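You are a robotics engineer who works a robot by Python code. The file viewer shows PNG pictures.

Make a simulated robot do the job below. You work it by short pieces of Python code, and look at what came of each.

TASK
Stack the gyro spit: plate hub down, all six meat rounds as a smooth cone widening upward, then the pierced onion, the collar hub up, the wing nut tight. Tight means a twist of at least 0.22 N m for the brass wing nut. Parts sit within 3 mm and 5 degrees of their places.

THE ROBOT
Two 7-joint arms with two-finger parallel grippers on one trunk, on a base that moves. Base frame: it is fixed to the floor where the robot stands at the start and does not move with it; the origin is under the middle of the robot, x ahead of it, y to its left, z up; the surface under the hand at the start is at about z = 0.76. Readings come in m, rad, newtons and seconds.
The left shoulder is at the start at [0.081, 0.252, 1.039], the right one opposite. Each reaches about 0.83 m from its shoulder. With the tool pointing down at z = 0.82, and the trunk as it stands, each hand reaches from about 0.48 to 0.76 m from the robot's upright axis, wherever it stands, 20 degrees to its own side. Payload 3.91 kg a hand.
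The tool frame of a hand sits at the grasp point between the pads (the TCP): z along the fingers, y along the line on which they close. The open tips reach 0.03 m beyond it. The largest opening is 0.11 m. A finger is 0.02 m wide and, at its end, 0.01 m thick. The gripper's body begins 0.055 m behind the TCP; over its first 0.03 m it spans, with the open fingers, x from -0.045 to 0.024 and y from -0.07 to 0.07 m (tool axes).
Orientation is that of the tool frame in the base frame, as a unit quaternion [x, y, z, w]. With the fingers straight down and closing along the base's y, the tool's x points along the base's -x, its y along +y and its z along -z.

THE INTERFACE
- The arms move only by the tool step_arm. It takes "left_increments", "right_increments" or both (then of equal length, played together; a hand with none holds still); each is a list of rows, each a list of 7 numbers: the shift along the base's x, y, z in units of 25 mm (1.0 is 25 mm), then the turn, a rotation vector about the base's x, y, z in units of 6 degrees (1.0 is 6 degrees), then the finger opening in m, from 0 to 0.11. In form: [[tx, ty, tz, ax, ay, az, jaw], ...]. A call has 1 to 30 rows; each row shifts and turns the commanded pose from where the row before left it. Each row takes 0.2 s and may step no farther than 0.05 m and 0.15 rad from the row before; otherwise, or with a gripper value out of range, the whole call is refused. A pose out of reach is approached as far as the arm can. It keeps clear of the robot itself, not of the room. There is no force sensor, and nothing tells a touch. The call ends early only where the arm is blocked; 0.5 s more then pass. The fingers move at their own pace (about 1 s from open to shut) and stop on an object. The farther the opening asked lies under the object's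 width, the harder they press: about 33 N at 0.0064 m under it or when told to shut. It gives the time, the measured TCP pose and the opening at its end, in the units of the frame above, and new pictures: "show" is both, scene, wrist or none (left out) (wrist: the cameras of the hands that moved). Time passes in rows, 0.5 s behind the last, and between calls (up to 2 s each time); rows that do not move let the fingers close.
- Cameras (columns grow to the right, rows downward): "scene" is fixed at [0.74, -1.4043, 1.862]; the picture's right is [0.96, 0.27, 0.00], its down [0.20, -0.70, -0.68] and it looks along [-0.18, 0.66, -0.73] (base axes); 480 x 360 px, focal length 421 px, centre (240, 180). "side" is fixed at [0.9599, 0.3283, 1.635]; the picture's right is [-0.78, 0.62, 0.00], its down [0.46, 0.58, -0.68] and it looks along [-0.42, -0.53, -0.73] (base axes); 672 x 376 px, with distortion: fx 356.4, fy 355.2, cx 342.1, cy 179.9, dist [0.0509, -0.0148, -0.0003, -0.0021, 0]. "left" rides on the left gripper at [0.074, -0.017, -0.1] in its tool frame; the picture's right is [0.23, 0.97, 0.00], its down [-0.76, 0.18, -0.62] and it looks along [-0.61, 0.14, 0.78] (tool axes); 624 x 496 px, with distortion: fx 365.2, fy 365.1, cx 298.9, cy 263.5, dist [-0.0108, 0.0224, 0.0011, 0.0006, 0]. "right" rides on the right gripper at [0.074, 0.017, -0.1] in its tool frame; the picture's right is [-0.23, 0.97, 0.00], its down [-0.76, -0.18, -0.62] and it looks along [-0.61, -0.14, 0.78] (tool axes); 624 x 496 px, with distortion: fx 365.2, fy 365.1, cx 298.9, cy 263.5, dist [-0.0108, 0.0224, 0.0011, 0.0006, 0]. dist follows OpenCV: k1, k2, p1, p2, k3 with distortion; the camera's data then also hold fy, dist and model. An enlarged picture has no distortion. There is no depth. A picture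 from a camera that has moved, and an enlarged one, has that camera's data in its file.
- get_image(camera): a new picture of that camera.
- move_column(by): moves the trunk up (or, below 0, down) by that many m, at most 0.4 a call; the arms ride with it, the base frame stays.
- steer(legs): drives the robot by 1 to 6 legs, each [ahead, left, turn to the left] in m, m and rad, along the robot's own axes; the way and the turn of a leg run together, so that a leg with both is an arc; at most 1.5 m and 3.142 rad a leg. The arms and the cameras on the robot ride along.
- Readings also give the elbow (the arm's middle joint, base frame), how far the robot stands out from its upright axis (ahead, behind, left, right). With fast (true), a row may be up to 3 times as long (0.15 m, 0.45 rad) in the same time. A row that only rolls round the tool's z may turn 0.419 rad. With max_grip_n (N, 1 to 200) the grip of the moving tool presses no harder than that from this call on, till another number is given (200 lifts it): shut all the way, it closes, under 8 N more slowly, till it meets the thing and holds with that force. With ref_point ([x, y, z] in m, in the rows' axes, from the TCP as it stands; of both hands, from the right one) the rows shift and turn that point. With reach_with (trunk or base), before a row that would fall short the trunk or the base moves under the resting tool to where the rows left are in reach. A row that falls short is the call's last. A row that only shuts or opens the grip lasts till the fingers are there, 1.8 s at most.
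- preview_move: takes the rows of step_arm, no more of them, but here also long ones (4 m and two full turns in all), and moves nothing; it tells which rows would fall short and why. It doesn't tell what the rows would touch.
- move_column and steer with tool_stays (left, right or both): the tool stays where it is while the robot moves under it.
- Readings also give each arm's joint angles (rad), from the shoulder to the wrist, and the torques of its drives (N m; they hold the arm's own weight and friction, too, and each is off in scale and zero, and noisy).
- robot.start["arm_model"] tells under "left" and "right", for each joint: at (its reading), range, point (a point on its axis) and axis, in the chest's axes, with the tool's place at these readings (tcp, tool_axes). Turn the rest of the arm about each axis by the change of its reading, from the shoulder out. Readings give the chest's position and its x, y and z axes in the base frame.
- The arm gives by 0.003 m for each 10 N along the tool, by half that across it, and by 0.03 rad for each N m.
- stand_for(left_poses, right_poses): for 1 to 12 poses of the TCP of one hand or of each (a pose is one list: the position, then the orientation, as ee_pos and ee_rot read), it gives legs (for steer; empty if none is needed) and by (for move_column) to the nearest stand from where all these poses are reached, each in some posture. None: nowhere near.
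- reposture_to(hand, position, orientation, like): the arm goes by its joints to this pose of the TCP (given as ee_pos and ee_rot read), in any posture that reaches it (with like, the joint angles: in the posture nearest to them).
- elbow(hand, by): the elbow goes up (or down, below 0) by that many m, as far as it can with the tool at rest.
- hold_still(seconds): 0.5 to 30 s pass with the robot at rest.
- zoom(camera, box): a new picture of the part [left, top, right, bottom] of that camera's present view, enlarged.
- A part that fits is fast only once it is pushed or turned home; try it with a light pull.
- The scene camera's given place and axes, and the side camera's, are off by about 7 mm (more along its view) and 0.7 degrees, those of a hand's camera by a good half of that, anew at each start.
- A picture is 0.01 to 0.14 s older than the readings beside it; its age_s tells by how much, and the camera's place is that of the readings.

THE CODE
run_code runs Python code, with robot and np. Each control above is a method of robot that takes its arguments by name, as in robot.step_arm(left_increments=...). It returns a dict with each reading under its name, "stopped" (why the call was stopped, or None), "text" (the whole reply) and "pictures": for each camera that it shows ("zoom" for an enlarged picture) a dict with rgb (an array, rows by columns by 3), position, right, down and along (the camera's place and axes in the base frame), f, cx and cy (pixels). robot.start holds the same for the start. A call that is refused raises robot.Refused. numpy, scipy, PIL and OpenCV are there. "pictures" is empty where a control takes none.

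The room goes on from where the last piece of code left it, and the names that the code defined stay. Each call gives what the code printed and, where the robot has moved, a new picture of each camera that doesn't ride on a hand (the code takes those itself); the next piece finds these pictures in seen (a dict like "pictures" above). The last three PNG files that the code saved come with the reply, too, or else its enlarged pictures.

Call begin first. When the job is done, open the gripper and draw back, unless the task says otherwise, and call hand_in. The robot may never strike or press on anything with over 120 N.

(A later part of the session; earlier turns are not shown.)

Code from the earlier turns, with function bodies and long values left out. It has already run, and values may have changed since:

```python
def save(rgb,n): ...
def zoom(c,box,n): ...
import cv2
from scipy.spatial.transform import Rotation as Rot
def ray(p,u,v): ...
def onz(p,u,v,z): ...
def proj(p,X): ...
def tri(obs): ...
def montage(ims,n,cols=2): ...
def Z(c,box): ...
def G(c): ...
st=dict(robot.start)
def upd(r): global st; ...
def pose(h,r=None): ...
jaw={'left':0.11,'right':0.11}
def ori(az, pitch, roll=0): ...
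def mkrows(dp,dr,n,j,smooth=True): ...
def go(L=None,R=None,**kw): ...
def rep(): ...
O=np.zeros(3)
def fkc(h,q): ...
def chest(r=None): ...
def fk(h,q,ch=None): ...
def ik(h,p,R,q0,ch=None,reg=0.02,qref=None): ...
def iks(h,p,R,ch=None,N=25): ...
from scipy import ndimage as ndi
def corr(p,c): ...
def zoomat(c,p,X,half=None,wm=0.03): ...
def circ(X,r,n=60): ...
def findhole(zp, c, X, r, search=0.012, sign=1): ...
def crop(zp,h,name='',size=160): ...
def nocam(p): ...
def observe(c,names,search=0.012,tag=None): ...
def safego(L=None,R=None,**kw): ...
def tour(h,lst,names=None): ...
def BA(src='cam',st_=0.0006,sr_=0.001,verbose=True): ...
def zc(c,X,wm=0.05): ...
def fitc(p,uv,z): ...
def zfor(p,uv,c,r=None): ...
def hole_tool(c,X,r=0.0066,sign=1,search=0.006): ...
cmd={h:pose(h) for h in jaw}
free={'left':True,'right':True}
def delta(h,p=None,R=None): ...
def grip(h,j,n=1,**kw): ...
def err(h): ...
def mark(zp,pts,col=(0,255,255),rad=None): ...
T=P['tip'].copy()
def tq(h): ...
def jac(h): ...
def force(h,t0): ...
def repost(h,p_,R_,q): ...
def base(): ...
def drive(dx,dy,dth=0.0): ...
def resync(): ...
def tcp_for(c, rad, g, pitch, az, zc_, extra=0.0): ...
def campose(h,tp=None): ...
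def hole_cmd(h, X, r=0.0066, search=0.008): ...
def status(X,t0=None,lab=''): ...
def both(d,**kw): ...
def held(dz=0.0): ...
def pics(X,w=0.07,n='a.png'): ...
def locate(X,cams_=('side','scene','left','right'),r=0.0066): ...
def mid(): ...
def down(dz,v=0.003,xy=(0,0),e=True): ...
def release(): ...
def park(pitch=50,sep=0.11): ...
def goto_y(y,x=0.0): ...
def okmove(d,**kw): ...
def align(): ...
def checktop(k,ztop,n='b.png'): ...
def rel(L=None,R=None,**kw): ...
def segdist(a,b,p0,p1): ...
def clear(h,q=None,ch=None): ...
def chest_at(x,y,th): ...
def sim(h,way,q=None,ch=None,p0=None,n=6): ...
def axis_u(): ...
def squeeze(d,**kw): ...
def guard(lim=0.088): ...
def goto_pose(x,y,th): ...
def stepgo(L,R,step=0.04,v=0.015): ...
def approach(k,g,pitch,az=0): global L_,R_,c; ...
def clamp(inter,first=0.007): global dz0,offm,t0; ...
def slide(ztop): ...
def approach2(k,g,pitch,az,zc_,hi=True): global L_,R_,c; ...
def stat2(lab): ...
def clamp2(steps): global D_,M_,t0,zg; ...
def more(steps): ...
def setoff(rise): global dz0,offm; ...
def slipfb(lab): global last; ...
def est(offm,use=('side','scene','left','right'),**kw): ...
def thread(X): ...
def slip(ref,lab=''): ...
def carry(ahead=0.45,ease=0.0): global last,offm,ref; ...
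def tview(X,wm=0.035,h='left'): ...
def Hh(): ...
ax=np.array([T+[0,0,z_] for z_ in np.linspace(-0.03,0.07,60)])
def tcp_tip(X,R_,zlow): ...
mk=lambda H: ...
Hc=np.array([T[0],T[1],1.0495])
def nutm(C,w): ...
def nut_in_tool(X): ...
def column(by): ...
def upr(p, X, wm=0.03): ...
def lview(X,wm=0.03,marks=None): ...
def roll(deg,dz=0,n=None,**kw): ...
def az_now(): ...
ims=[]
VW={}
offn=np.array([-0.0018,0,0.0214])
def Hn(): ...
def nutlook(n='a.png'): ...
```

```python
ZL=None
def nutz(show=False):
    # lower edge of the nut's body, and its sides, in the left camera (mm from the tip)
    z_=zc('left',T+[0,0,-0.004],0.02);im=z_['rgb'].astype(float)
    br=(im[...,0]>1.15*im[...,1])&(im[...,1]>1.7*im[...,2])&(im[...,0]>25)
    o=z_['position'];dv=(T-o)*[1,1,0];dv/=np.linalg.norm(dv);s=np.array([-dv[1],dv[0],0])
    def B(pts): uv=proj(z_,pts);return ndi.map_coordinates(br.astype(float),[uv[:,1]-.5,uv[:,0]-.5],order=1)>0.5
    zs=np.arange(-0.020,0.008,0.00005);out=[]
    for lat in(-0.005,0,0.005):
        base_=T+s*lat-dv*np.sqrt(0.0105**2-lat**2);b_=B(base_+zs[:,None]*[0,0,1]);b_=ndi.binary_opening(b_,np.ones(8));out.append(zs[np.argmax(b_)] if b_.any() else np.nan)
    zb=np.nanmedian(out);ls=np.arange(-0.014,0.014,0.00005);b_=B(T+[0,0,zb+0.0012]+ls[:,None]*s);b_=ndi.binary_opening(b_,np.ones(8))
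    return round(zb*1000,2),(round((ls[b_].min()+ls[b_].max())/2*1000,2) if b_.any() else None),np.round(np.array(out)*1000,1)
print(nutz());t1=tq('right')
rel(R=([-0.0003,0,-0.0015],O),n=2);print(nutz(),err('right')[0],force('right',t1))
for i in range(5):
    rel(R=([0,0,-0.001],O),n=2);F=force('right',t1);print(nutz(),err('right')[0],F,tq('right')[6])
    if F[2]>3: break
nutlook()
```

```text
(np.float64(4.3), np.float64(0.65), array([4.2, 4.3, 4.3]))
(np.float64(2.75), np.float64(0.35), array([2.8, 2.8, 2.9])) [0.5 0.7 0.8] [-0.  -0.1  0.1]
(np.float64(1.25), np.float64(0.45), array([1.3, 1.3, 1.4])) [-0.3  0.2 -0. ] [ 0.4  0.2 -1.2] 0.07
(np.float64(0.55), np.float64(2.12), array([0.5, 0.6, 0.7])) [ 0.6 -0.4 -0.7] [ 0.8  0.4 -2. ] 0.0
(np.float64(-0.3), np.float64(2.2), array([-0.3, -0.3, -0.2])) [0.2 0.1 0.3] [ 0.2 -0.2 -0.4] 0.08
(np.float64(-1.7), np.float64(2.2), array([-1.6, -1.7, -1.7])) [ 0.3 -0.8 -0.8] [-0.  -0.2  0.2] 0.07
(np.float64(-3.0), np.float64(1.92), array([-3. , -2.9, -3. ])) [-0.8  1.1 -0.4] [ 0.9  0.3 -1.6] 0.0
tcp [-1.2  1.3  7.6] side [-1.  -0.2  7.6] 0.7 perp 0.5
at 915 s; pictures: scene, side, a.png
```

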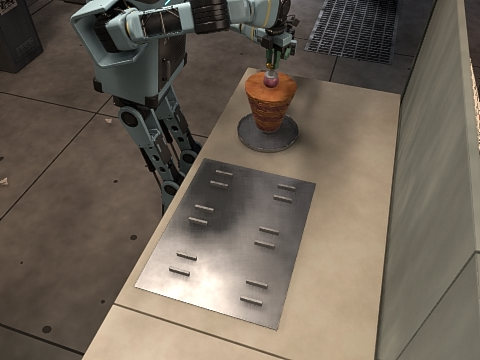

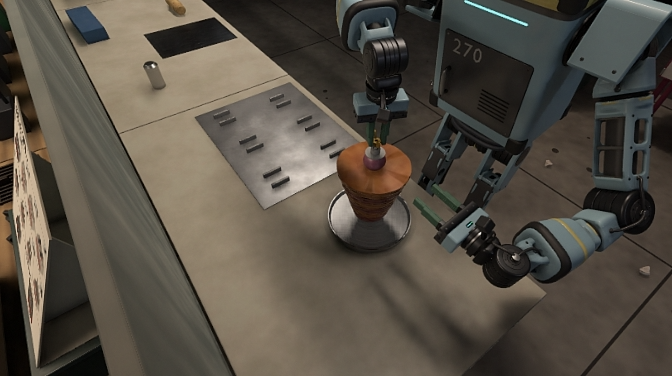

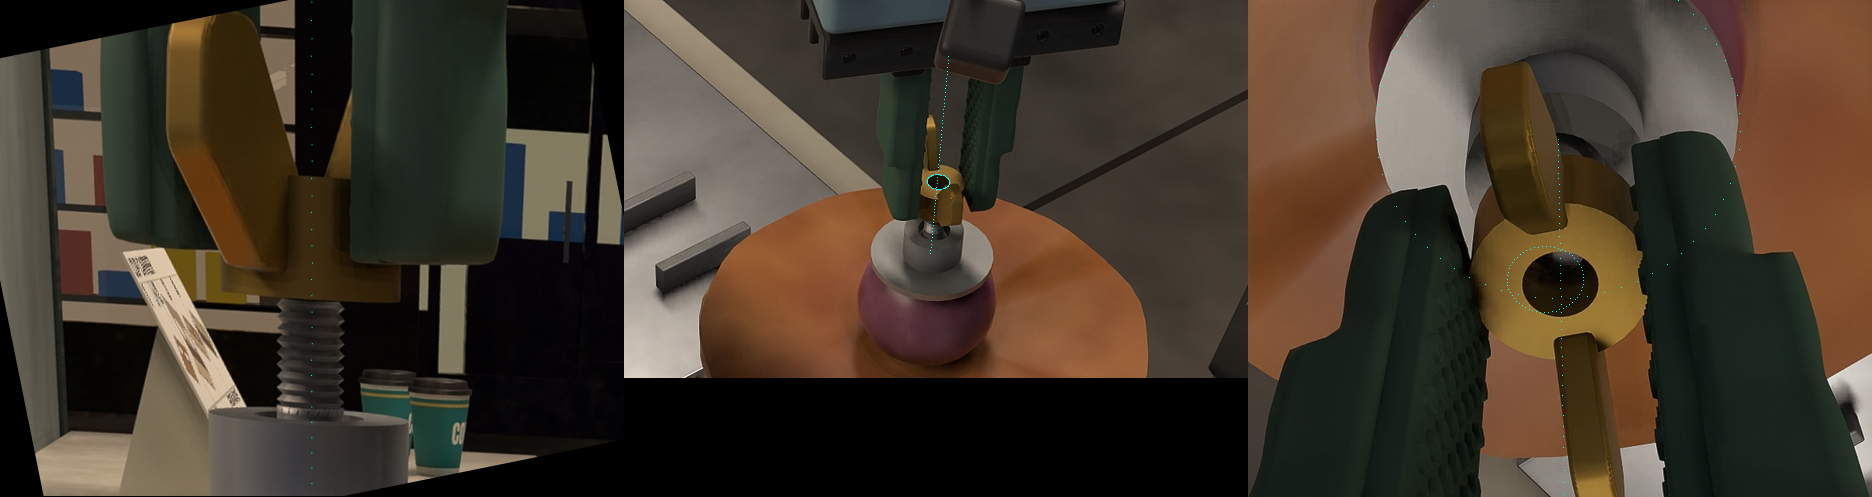

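```python
t1=tq('right');zprev=nutz()[0]
for i in range(8):
    rel(R=([0,0,-0.001],O),n=2);F=force('right',t1);z_=nutz()[0];print(z_,err('right')[0],F,tq('right')[6])
    if F[2]>3 or (zprev-z_<0.15 and i>0 and stuck): break
    stuck=zprev-z_<0.3;zprev=z_
nutlook()
```

```text
-3.9 [-0.6  1.  -0.2] [-0.8 -0.4  1.1] 0.08
-4.0 [-0.7  1.   0.8] [-0.5 -0.1  0.4] 0.05
-5.2 [ 0.5 -0.2  1.8] [-0.8 -0.3  1.2] 0.0
-6.45 [ 1.7  1.3 -0.3] [-0.5 -0.2  0.6] 0.05
-7.6 [ 0.5  0.  -0.2] [-0.8 -0.5  1.2] 0.08
-8.75 [ 0.   0.2 -0.1] [-0.7 -0.5  1.2] 0.07
-8.85 [-0.1  0.3  1. ] [-0.4 -0.1  0.4] 0.04
-10.65 [ 0.2 -0.1 -0. ] [-1.2 -0.5  0.9] 0.07
tcp [-0.2  0.2 -0. ] side [-0.7 -0.3 -0. ] 0.85 perp 0.3
at 920 s; pictures: scene, side, a.png
```

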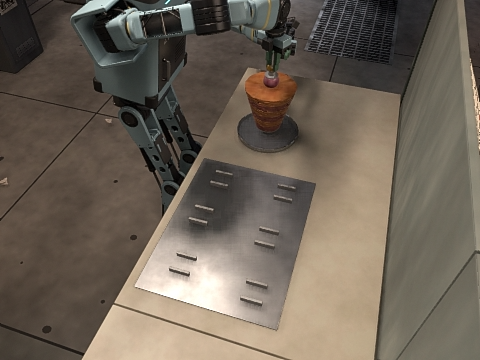

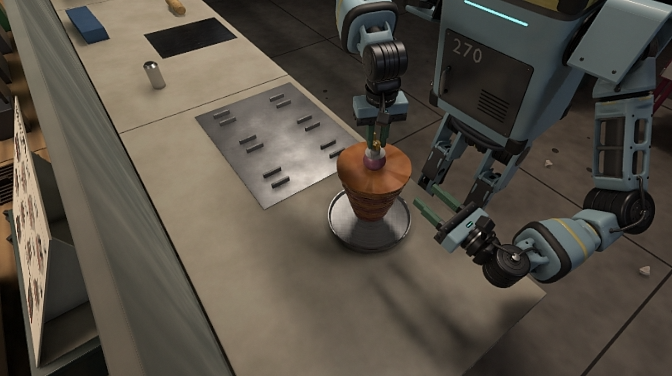

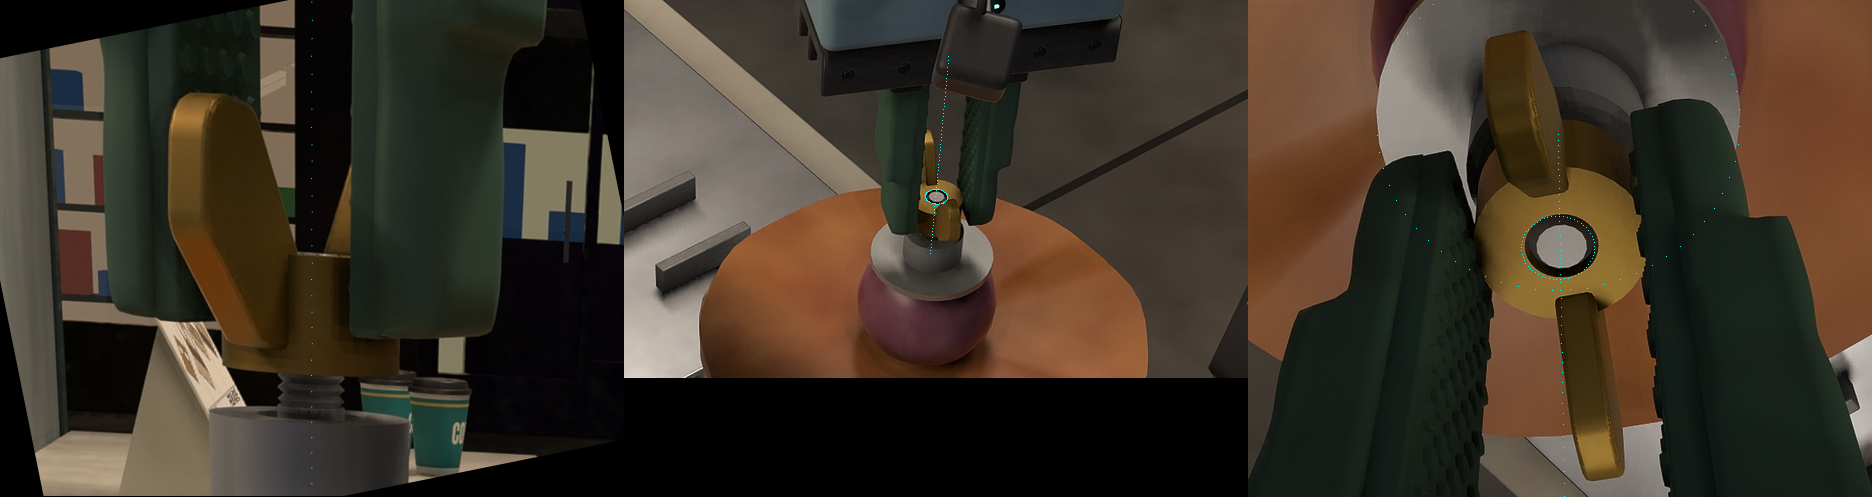

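```python
t1=tq('right');zs_=[nutz()[0]]
for i in range(9):
    rel(R=([0,0,-0.0007],O),n=2);F=force('right',t1);z_=nutz()[0];zs_.append(z_);print(z_,err('right')[0],F,tq('right')[6])
    if F[2]>3 or (len(zs_)>3 and zs_[-4]-z_<0.3): break
nutlook()
```

```text
-12.0 [ 0.2 -0.1  0.7] [-0.4  2.1  2.6] -0.01
-12.15 [ 0.2 -0.1  1.3] [0.6 1.1 2.3] 0.06
-12.05 [ 0.2 -0.1  2. ] [-0.4  2.2  4.9] 0.0
tcp [-0.2  0.2 -0.1] side [-0.7 -0.4 -0.1] 0.8 perp 0.3
at 921 s; pictures: scene, side, a.png
```

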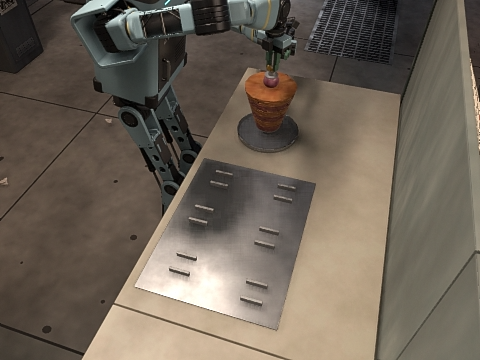

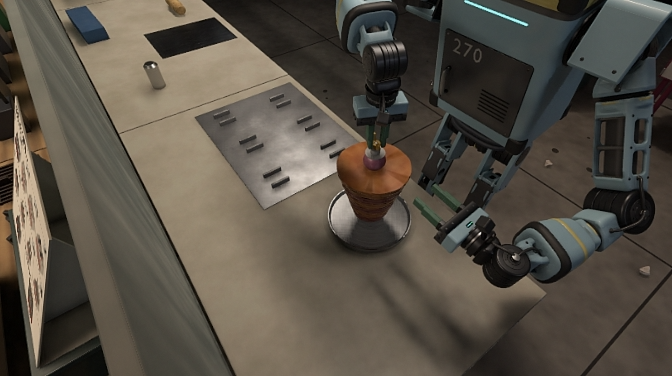

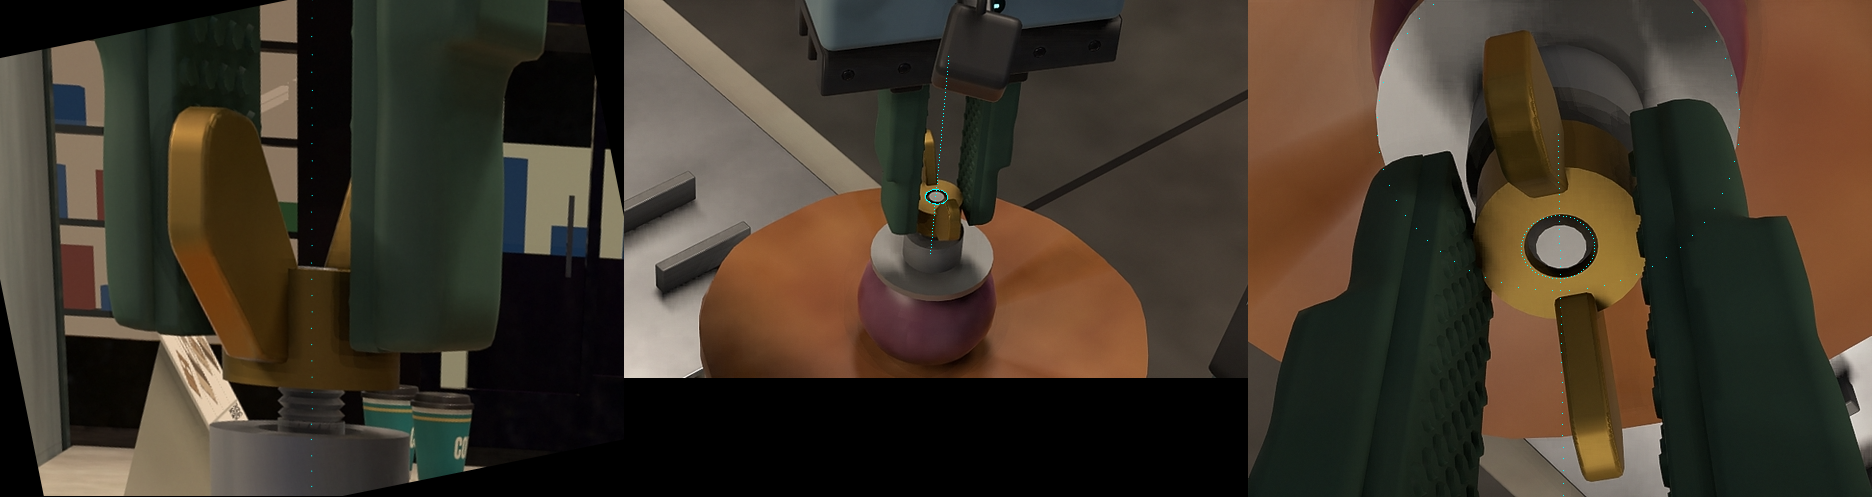

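```python
pL=G('left');u_,v_=proj(corr(pL,'left'),T+[0,0,-0.008])[0];BOX=[float(u_-52),float(max(0,v_-41.3)),float(u_+52),float(max(0,v_-41.3)+82.7)]
ZREF=corr(Z('left',BOX),'left')
def lz():
    q=dict(ZREF);q['rgb']=Z('left',BOX)['rgb'];return q
def nutz():
    z_=lz();im=z_['rgb'].astype(float)
    br=(im[...,0]>1.15*im[...,1])&(im[...,1]>1.7*im[...,2])&(im[...,0]>22)
    o=z_['position'];dv=(T-o)*[1,1,0];dv/=np.linalg.norm(dv);s=np.array([-dv[1],dv[0],0])
    zs=np.arange(-0.020,-0.005,0.00002);out=[]
    for lat in np.linspace(-0.007,0.007,9):
        uv=proj(z_,T+s*lat-dv*np.sqrt(0.0105**2-lat**2)+zs[:,None]*[0,0,1]);b_=ndi.map_coordinates(br.astype(float),[uv[:,1]-.5,uv[:,0]-.5],order=1)>0.5
        b_=ndi.binary_opening(b_,np.ones(20));out.append(zs[np.argmax(b_)] if b_.any() else np.nan)
    return round(float(np.nanmedian(out))*1000,2)
def lpic():
    z_=lz();X=T+[0,0,-0.008];a,b=proj(z_,[X,X+[0,0,0.01]]);ang=np.degrees(np.arctan2(*(b-a)[::-1]))+90
    M=cv2.getRotationMatrix2D((float(a[0]),float(a[1])),ang,1);M[:,2]+=np.array([312,248])-a
    return (255*(cv2.warpAffine(z_['rgb'],M,(624,496))/255.)**0.75).astype(np.uint8)
def turn(deg,dz=0.0,offt=O,step=6):
    R0=cmd['right'][1];Rz=Rot.from_euler('z',deg,degrees=True);o=R0.apply(offt)*[1,1,0]
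    return rel(R=(o-Rz.apply(o)+[0,0,dz],[0,0,np.radians(deg)]),n=max(1,int(np.ceil(abs(deg)/step))+(1 if abs(deg)>20 else 0)))
def t7(n=1):
    v=[tq('right')[6]]
    for i in range(n-1): upd(robot.hold_still(seconds=0.5));v.append(tq('right')[6])
    return np.round(np.mean(v),3)
print(az_now(),nutz(),t7(5));ims=[lpic()]
for i in range(4):
    turn(-30,-0.0001,offn);print(round(az_now()),nutz(),t7(2),err('right'),st['right_joint angles'][6])
ims.append(lpic());ims.append(zc('right',T,0.03)['rgb']);montage(ims,'a.png',3)
```

```text
62.832649849500676 -12.0 0.036
33 -12.24 0.085 (array([0.2, 1.5, 2.2]), array([ 0.16, -0.31,  0.05])) 0.648
3 -12.46 0.075 (array([ 1. , -0.8,  2.3]), array([ 0.07, -0.27, -0.08])) 1.143
-27 -12.46 0.09 (array([ 0. , -0.7,  3. ]), array([-0.03, -0.32,  0.35])) 1.634
-57 -12.76 0.1 (array([-0.6,  0.1,  2. ]), array([-0.26, -0.27, -0.32])) 2.115
at 931 s; pictures: scene, side, a.png
```

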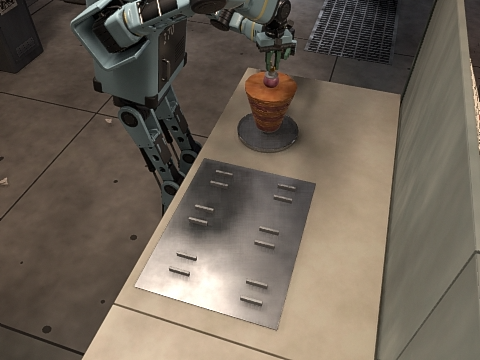

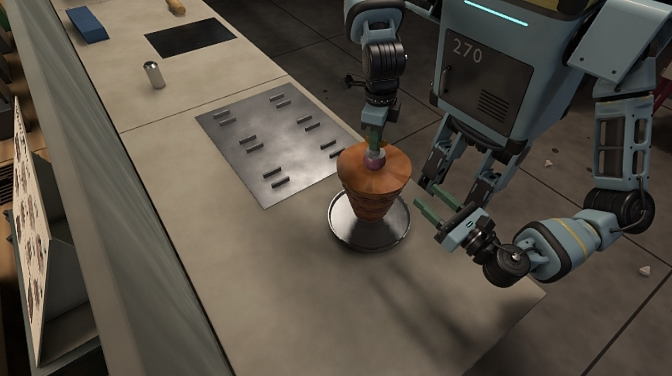

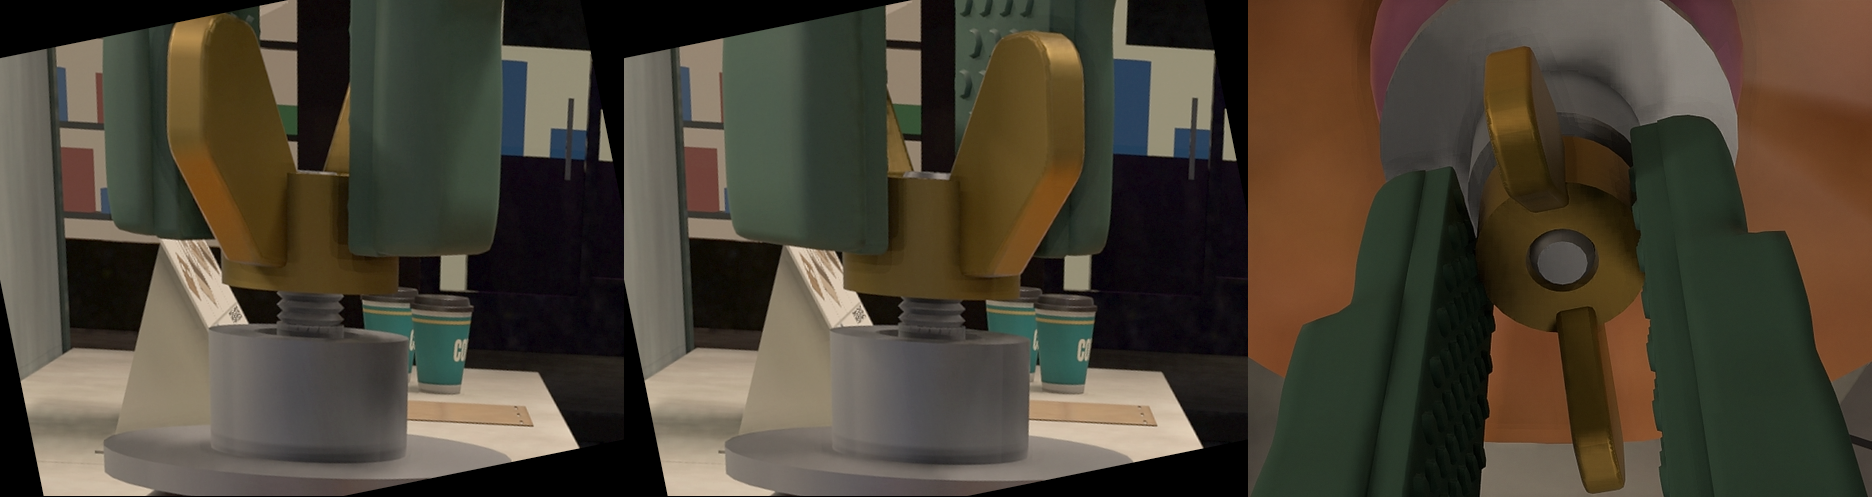

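```python
rel(R=([0,0,0.0018],O),n=2);print('unloaded',nutz(),err('right')[0])
grip('right',0.078);print('open',nutz(),st['right_finger_gap'])
o=cmd['right'][1].apply(offn)*[1,1,0];rel(R=(o,O),n=2)
r=turn(180,0,O,step=10);print(az_now(),(pose('right')[0]-T)*1000,err('right'),nutz())
ims=[lpic(),zc('right',T,0.045)['rgb']]
grip('right',0.0,max_grip_n=30);print(st['right_finger_gap'],nutz(),err('right'),t7(3))
ims.append(zc('right',T,0.03)['rgb']);montage(ims,'a.png',3)
```

```text
unloaded -12.48 [-0.7  0.1  0.2]
open -12.8 0.0782
122.8326498495007 [-0.811   0.8577 20.8796] (array([-0.4,  0.6,  0.2]), array([0.25, 0.01, 0.04])) -12.46
0.0198 -12.56 (array([-0.5, -1.6,  1. ]), array([ 0.09, -0.04,  0.19])) 0.053
at 939 s; pictures: scene, side, a.png
```

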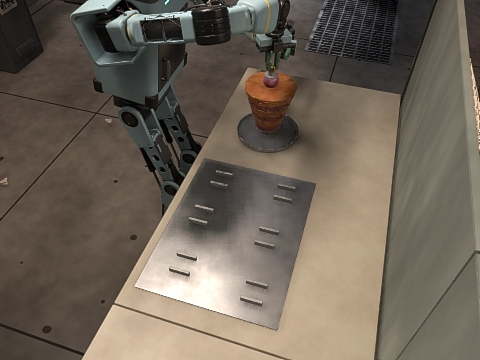

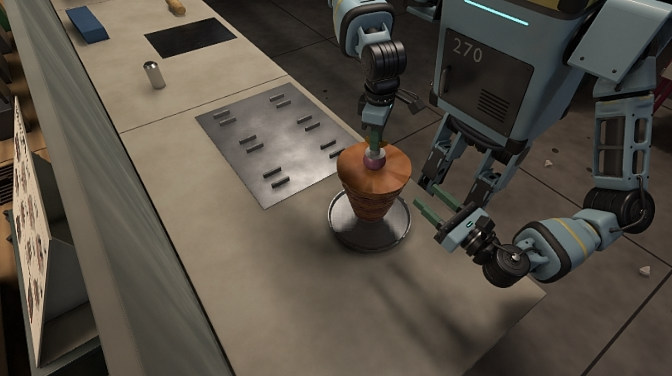

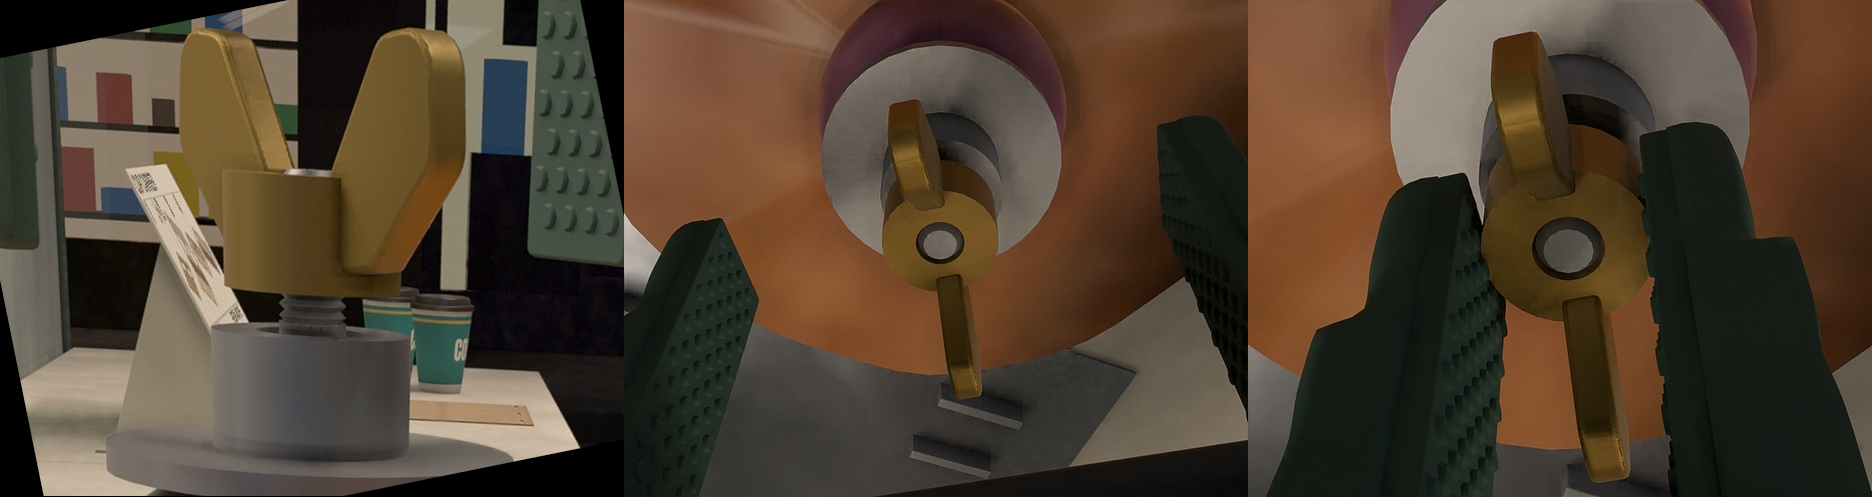

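```python
def stroke(total=180,step=30,lim=0.2):
    done=0;log=[]
    while done<total:
        turn(-step,-0.00125*step/360);done+=step;t=t7(1);log.append(float(t))
        if t>lim:
            t=t7(3);log.append(float(t))
            if t>lim: break
    print('stroke',done,'az',round(az_now()),'t7',log,'nutz',nutz(),'err',err('right')[0]);return done
def back(deg=180):
    grip('right',0.078);turn(deg,0,O,step=10);grip('right',0.0);print('  regrip',st['right_finger_gap'],err('right')[0],((pose('right')[0]-T)*1000).round(1))
rel(R=([0,0,-0.0004],O),n=1)
ims=[]
for k in range(2):
    d=stroke();ims.append(lpic())
    if d<180: break
    back()
ims.append(zc('right',T,0.03)['rgb']);montage(ims,'a.png',3)
```

```text
stroke 180 az -57 t7 [0.11, 0.11, 0.09, 0.09, 0.1, 0.08] nutz -13.06 err [-0.7  0.2  1.4]
  regrip 0.0198 [0.4 0.3 0.5] [-0.   0.6 20.2]
stroke 180 az -57 t7 [0.09, 0.04, 0.1, 0.1, 0.1, 0.1] nutz -13.66 err [0.7 0.1 1.7]
  regrip 0.0194 [ 0.6 -0.4  1.7] [ 0.2 -0.1 20.8]
at 970 s; pictures: scene, side, a.png
```

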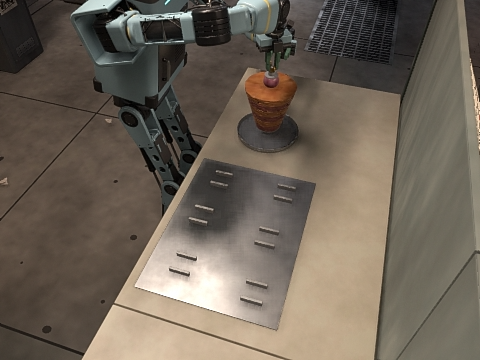

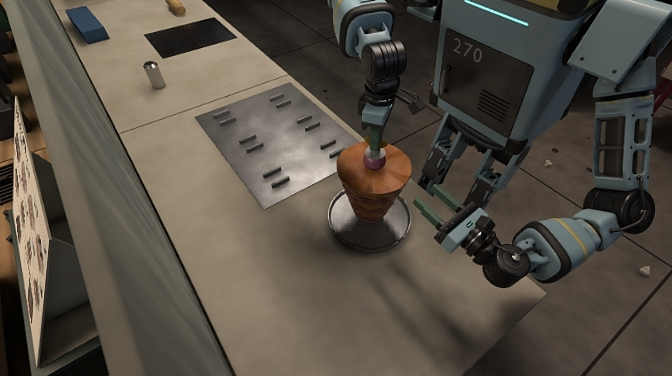

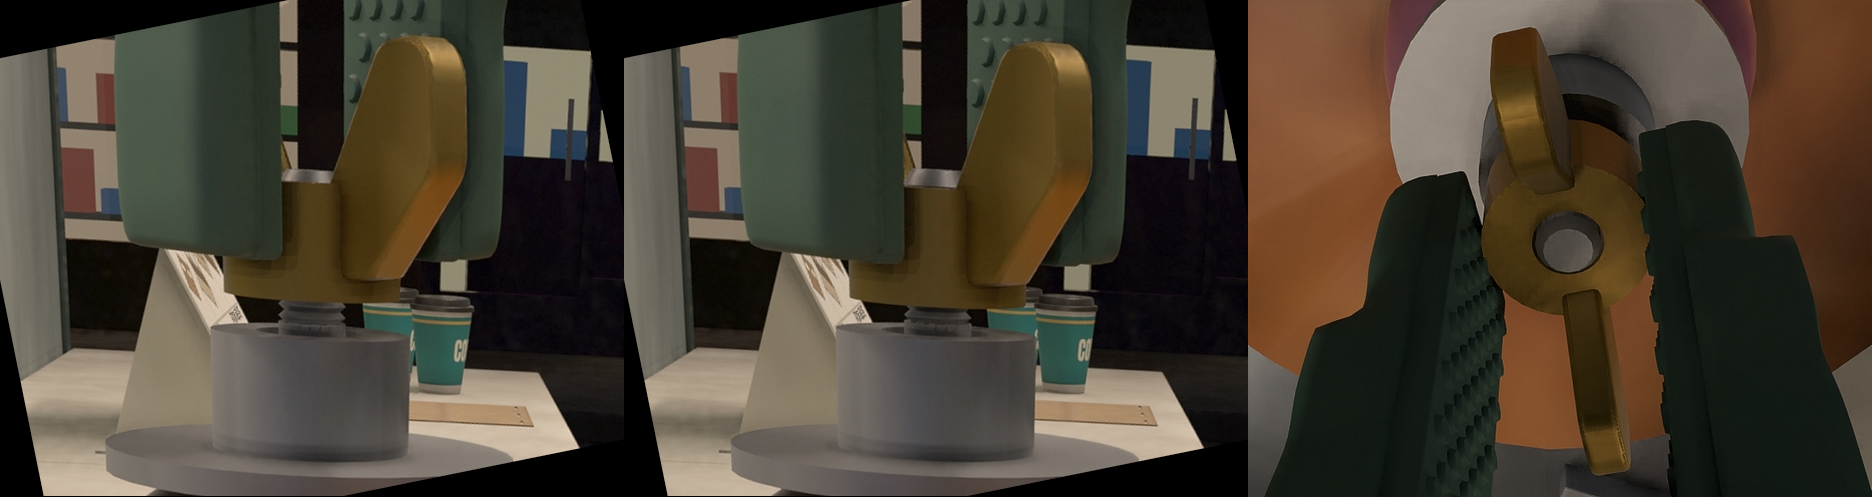

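```python
ims=[]
for k in range(3):
    d=stroke(180,30 if k<2 else 15,0.18);ims.append(lpic())
    if d<180: break
    back()
montage(ims,'a.png',3)
```

```text
stroke 180 az -57 t7 [0.1, 0.1, 0.09, 0.09, 0.1, 0.11] nutz -14.38 err [0.3 0.2 2.7]
  regrip 0.0197 [-0.1  0.3  3.2] [-0.5  0.6 21.6]
stroke 180 az -57 t7 [0.1, 0.1, 0.01, 0.1, 0.0, 0.1] nutz -14.9 err [ 0.6 -0.1  4. ]
  regrip 0.0199 [ 0.1 -1.6  3. ] [-0.3 -1.3 20.8]
stroke 180 az -57 t7 [0.1, 0.11, 0.1, 0.1, 0.12, 0.11, 0.11, 0.1, 0.11, 0.07, 0.1, 0.12] nutz -15.76 err [0.3 0.8 4. ]
  regrip 0.0198 [ 0.4 -0.   3.9] [-0.   0.3 21.1]
at 1019 s; pictures: scene, side, a.png
```

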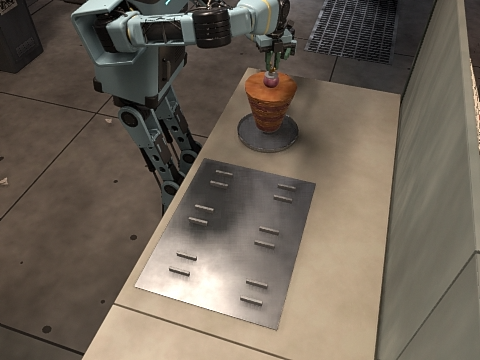

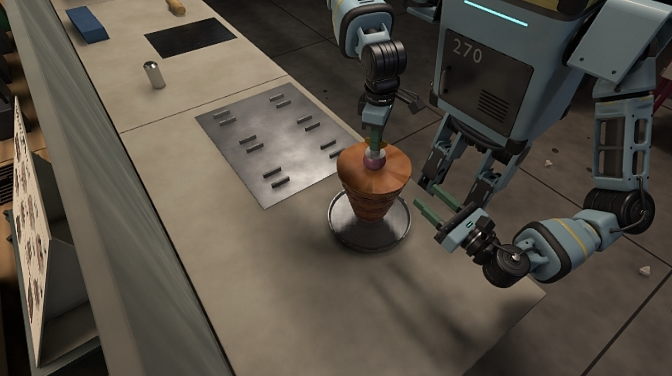

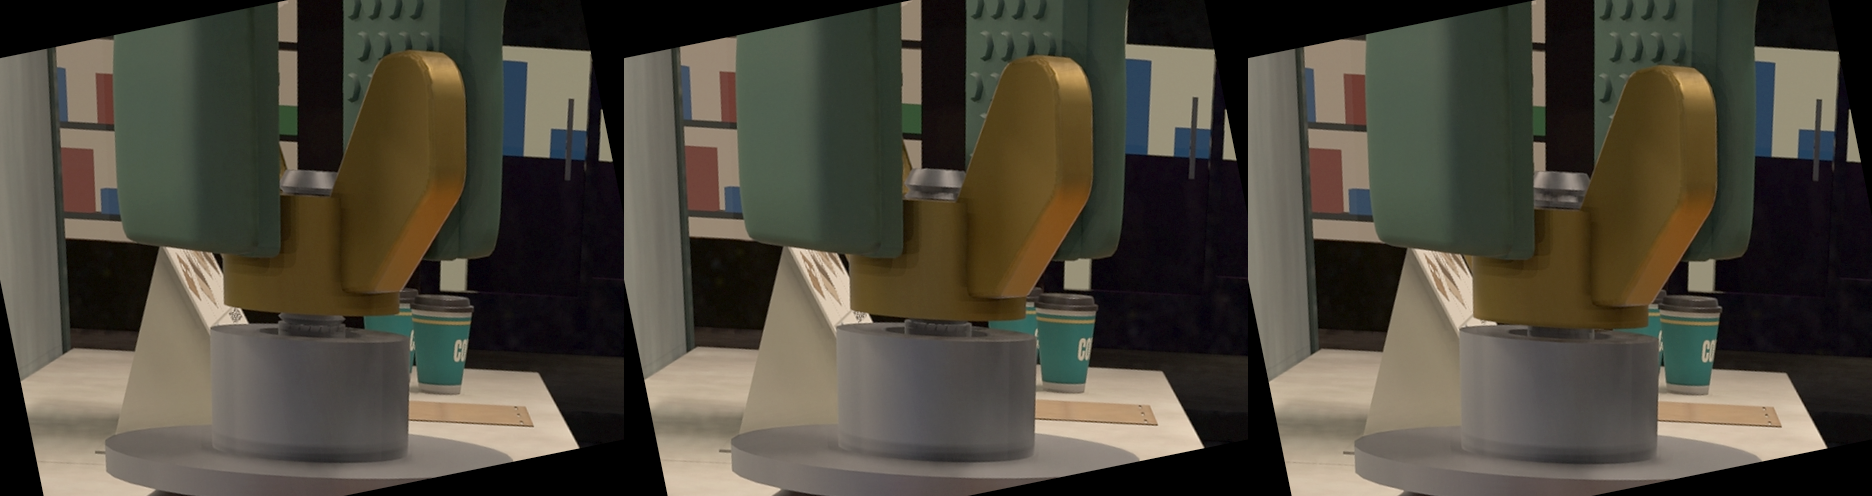

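```python
grip('right',0.04);cmd['right']=(np.array([*cmd['right'][0][:2],pose('right')[0][2]]),cmd['right'][1])
rel(R=([0,0,-0.0033],O),n=2);print(((pose('right')[0]-T)*1000).round(1),err('right')[0],'free t7',t7(6))
grip('right',0.0,max_grip_n=33);print(st['right_finger_gap'],t7(3));ims=[lpic()]
def stroke(total=180,step=10,lim=0.18):
    done=0;log=[]
    while done<total:
        turn(-step);done+=step;t=t7(1);log.append(float(t))
        if t>lim:
            t=t7(3);log.append(float(t))
            if t>lim: break
    print('stroke',done,'az',round(az_now()),'t7',log,'nutz',nutz(),'err',err('right'));return done
d=stroke();ims.append(lpic());ims.append(zc('right',T,0.03)['rgb']);montage(ims,'a.png',3)
```

```text
[-0.   1.  16.7] [ 0.4  0.7 -1.1] free t7 0.045
0.0202 0.033
stroke 180 az -57 t7 [0.1, 0.06, 0.11, 0.1, 0.09, 0.12, 0.08, 0.1, 0.09, 0.12, 0.1, 0.09, 0.1, 0.11, 0.11, 0.07, 0.09, 0.08] nutz -15.96 err (array([ 0.7,  0.4, -1.5]), array([0.06, 0.08, 0.71]))
at 1038 s; pictures: scene, side, a.png
```

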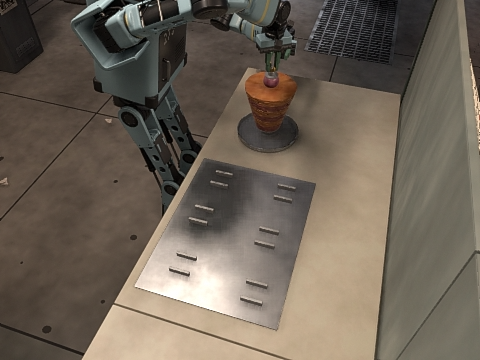

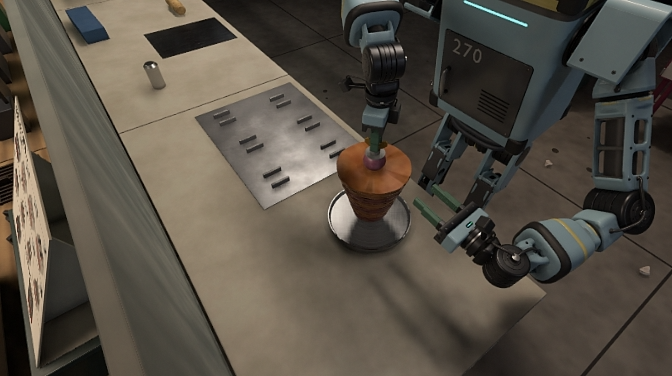

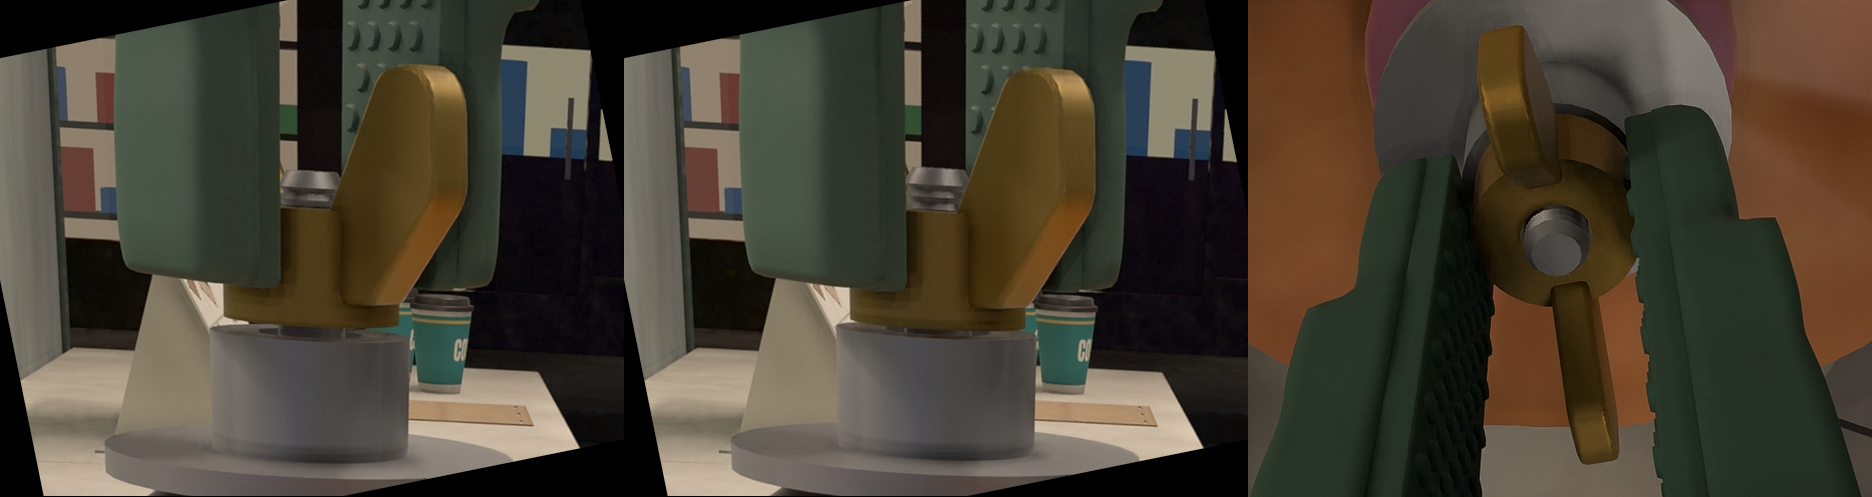

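```python
back();ims=[lpic()]
d=stroke();ims.append(lpic());ims.append(zc('right',T,0.03)['rgb']);montage(ims,'a.png',3)
```

```text
regrip 0.0202 [1.  0.1 0.5] [ 0.6  0.4 18.3]
stroke 180 az -57 t7 [0.05, 0.1, 0.09, 0.09, 0.11, 0.1, 0.07, 0.12, 0.11, 0.09, 0.12, 0.1, 0.06, 0.11, 0.12, 0.1, 0.11, 0.09] nutz -16.86 err (array([1.2, 0.4, 0. ]), array([-0.04,  0.14,  0.19]))
at 1058 s; pictures: scene, side, a.png
```

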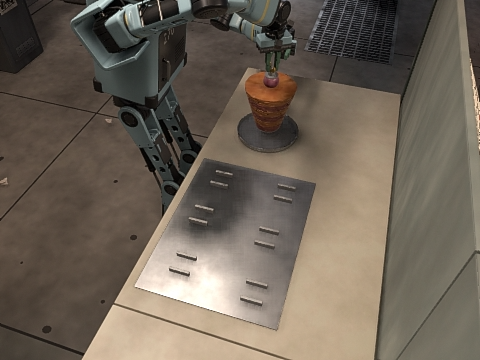

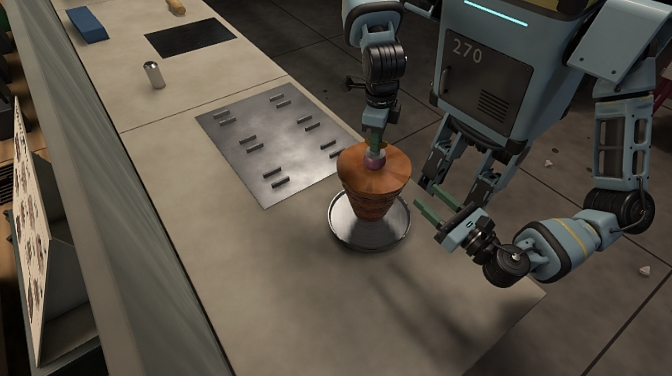

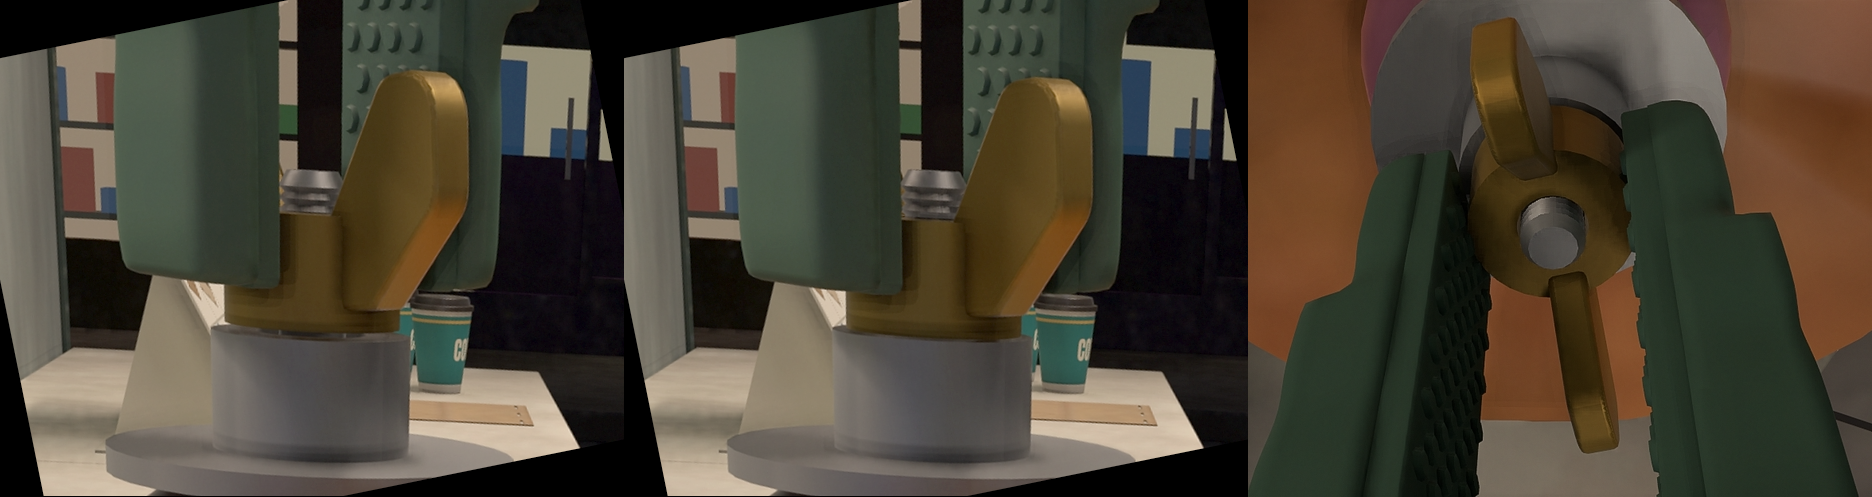

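```python
back();ims=[lpic()]
d=stroke(180,6,0.17);ims.append(lpic());ims.append(zc('right',T,0.03)['rgb']);montage(ims,'a.png',3)
```

```text
regrip 0.0198 [-0.7 -1.1  1.4] [-1.1 -0.8 19.2]
stroke 102 az 21 t7 [0.1, 0.11, 0.1, 0.1, 0.11, 0.11, 0.1, 0.13, 0.16, 0.18, 0.123, 0.2, 0.143, 0.21, 0.14, 0.22, 0.157, 0.15, 0.07, 0.07, 0.23, 0.187] nutz -17.08 err (array([-1. , -1.1,  0.9]), array([ 0.02, -0.36,  0.73]))
at 1079 s; pictures: scene, side, a.png
```

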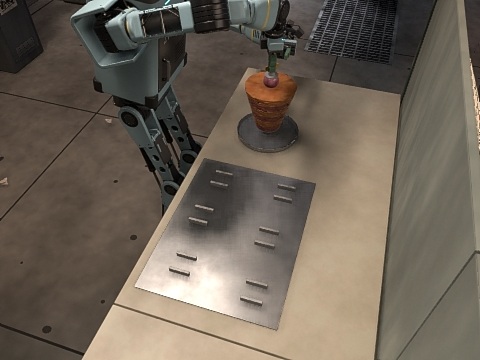

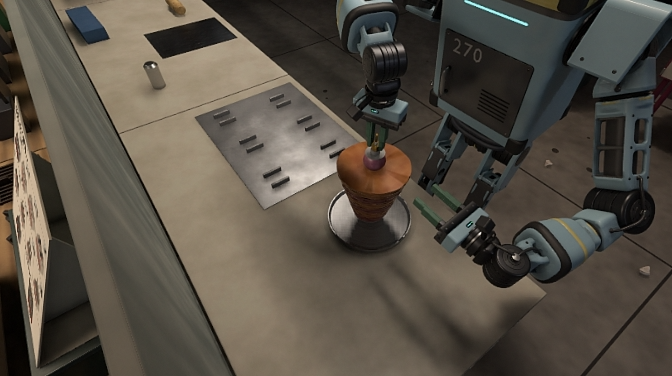

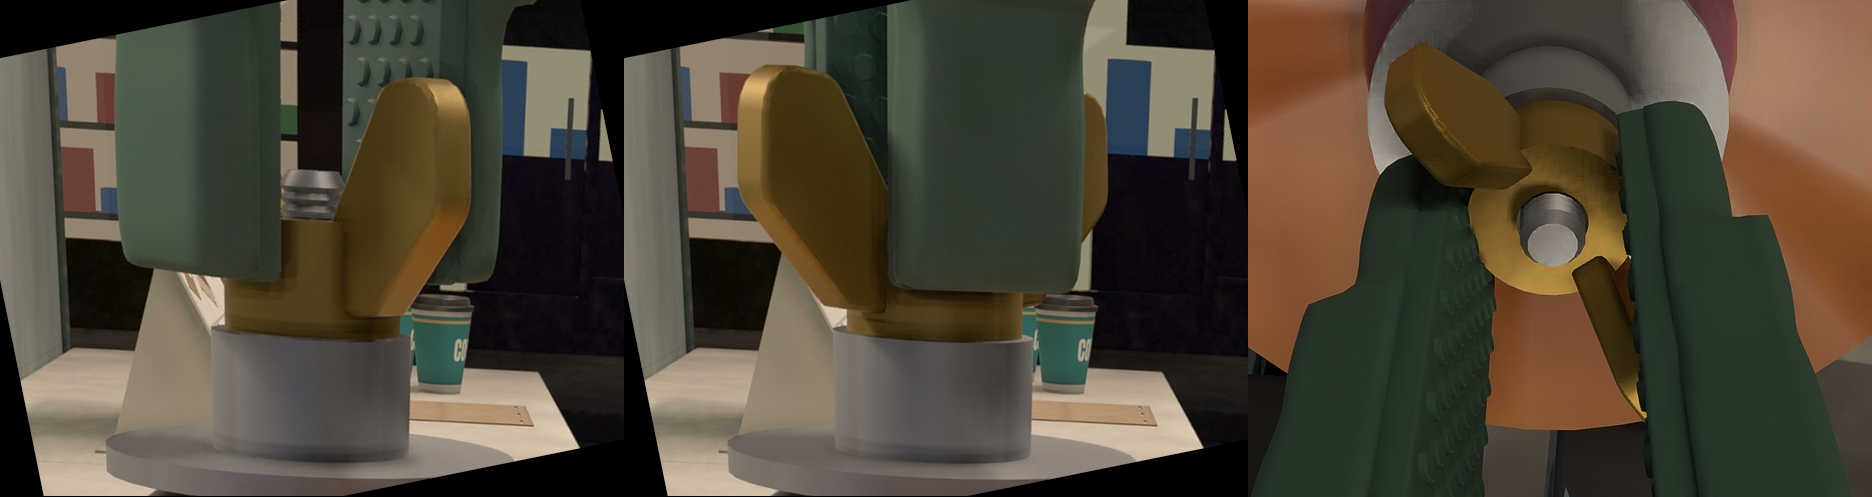

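```python
ims=[]
for i in range(20):
    turn(-3);t=tq('right')[6];print(round(az_now()),'t7',t,'gap',st['right_finger_gap'],'rot err',err('right')[1][2],'q7',st['right_joint angles'][6],err('right')[0])
    if i%4==3: ims.append(zc('right',T,0.03)['rgb'])
    if t>0.40: break
ims=ims[-2:]+[zc('right',T,0.03)['rgb'],lpic()];montage(ims,'a.png',2)
```

```text
18 t7 0.2 gap 0.0184 rot err 0.81 q7 0.909 [-1.  -1.1  0.9]
15 t7 0.25 gap 0.0184 rot err 1.15 q7 0.956 [-1.  -1.1  0.9]
12 t7 0.25 gap 0.0184 rot err 0.57 q7 1.009 [-1.  -1.1  0.9]
9 t7 0.25 gap 0.0184 rot err 1.04 q7 1.054 [-1.  -1.   0.9]
6 t7 0.27 gap 0.0184 rot err 1.16 q7 1.105 [-1.1 -1.   0.9]
3 t7 0.26 gap 0.0184 rot err 0.95 q7 1.155 [-1.1 -1.   0.9]
0 t7 0.28 gap 0.0184 rot err 0.97 q7 1.206 [-1.1 -1.   0.9]
-3 t7 0.29 gap 0.0186 rot err 0.99 q7 1.257 [-1.1 -1.   0.9]
-6 t7 0.3 gap 0.0186 rot err 1.01 q7 1.306 [-1.1 -0.9  0.9]
-9 t7 0.32 gap 0.0186 rot err 0.91 q7 1.356 [-0.8  0.4 -0.6]
-12 t7 0.32 gap 0.0186 rot err 1.15 q7 1.403 [-0.8  0.4 -0.6]
-15 t7 0.34 gap 0.0186 rot err 1.16 q7 1.452 [-0.8  0.4 -0.6]
-18 t7 0.35 gap 0.0186 rot err 1.03 q7 1.504 [-0.9  0.5 -0.6]
-21 t7 0.35 gap 0.0186 rot err 1.13 q7 1.552 [-0.9  0.5 -0.6]
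-24 t7 0.37 gap 0.0186 rot err 1.1 q7 1.599 [-0.7  0.5 -0.6]
-27 t7 0.36 gap 0.0186 rot err 0.93 q7 1.653 [-0.7  0.5 -0.6]
-30 t7 0.37 gap 0.0186 rot err 1.34 q7 1.695 [-0.7  0.5 -0.6]
-33 t7 0.37 gap 0.0186 rot err 1.23 q7 1.745 [-0.7  0.5 -0.6]
-36 t7 0.37 gap 0.0186 rot err 1.15 q7 1.798 [-0.7  0.6 -0.6]
-39 t7 0.39 gap 0.0187 rot err 1.36 q7 1.843 [-0.6  0.5 -0.6]
at 1089 s; pictures: scene, side, a.png
```

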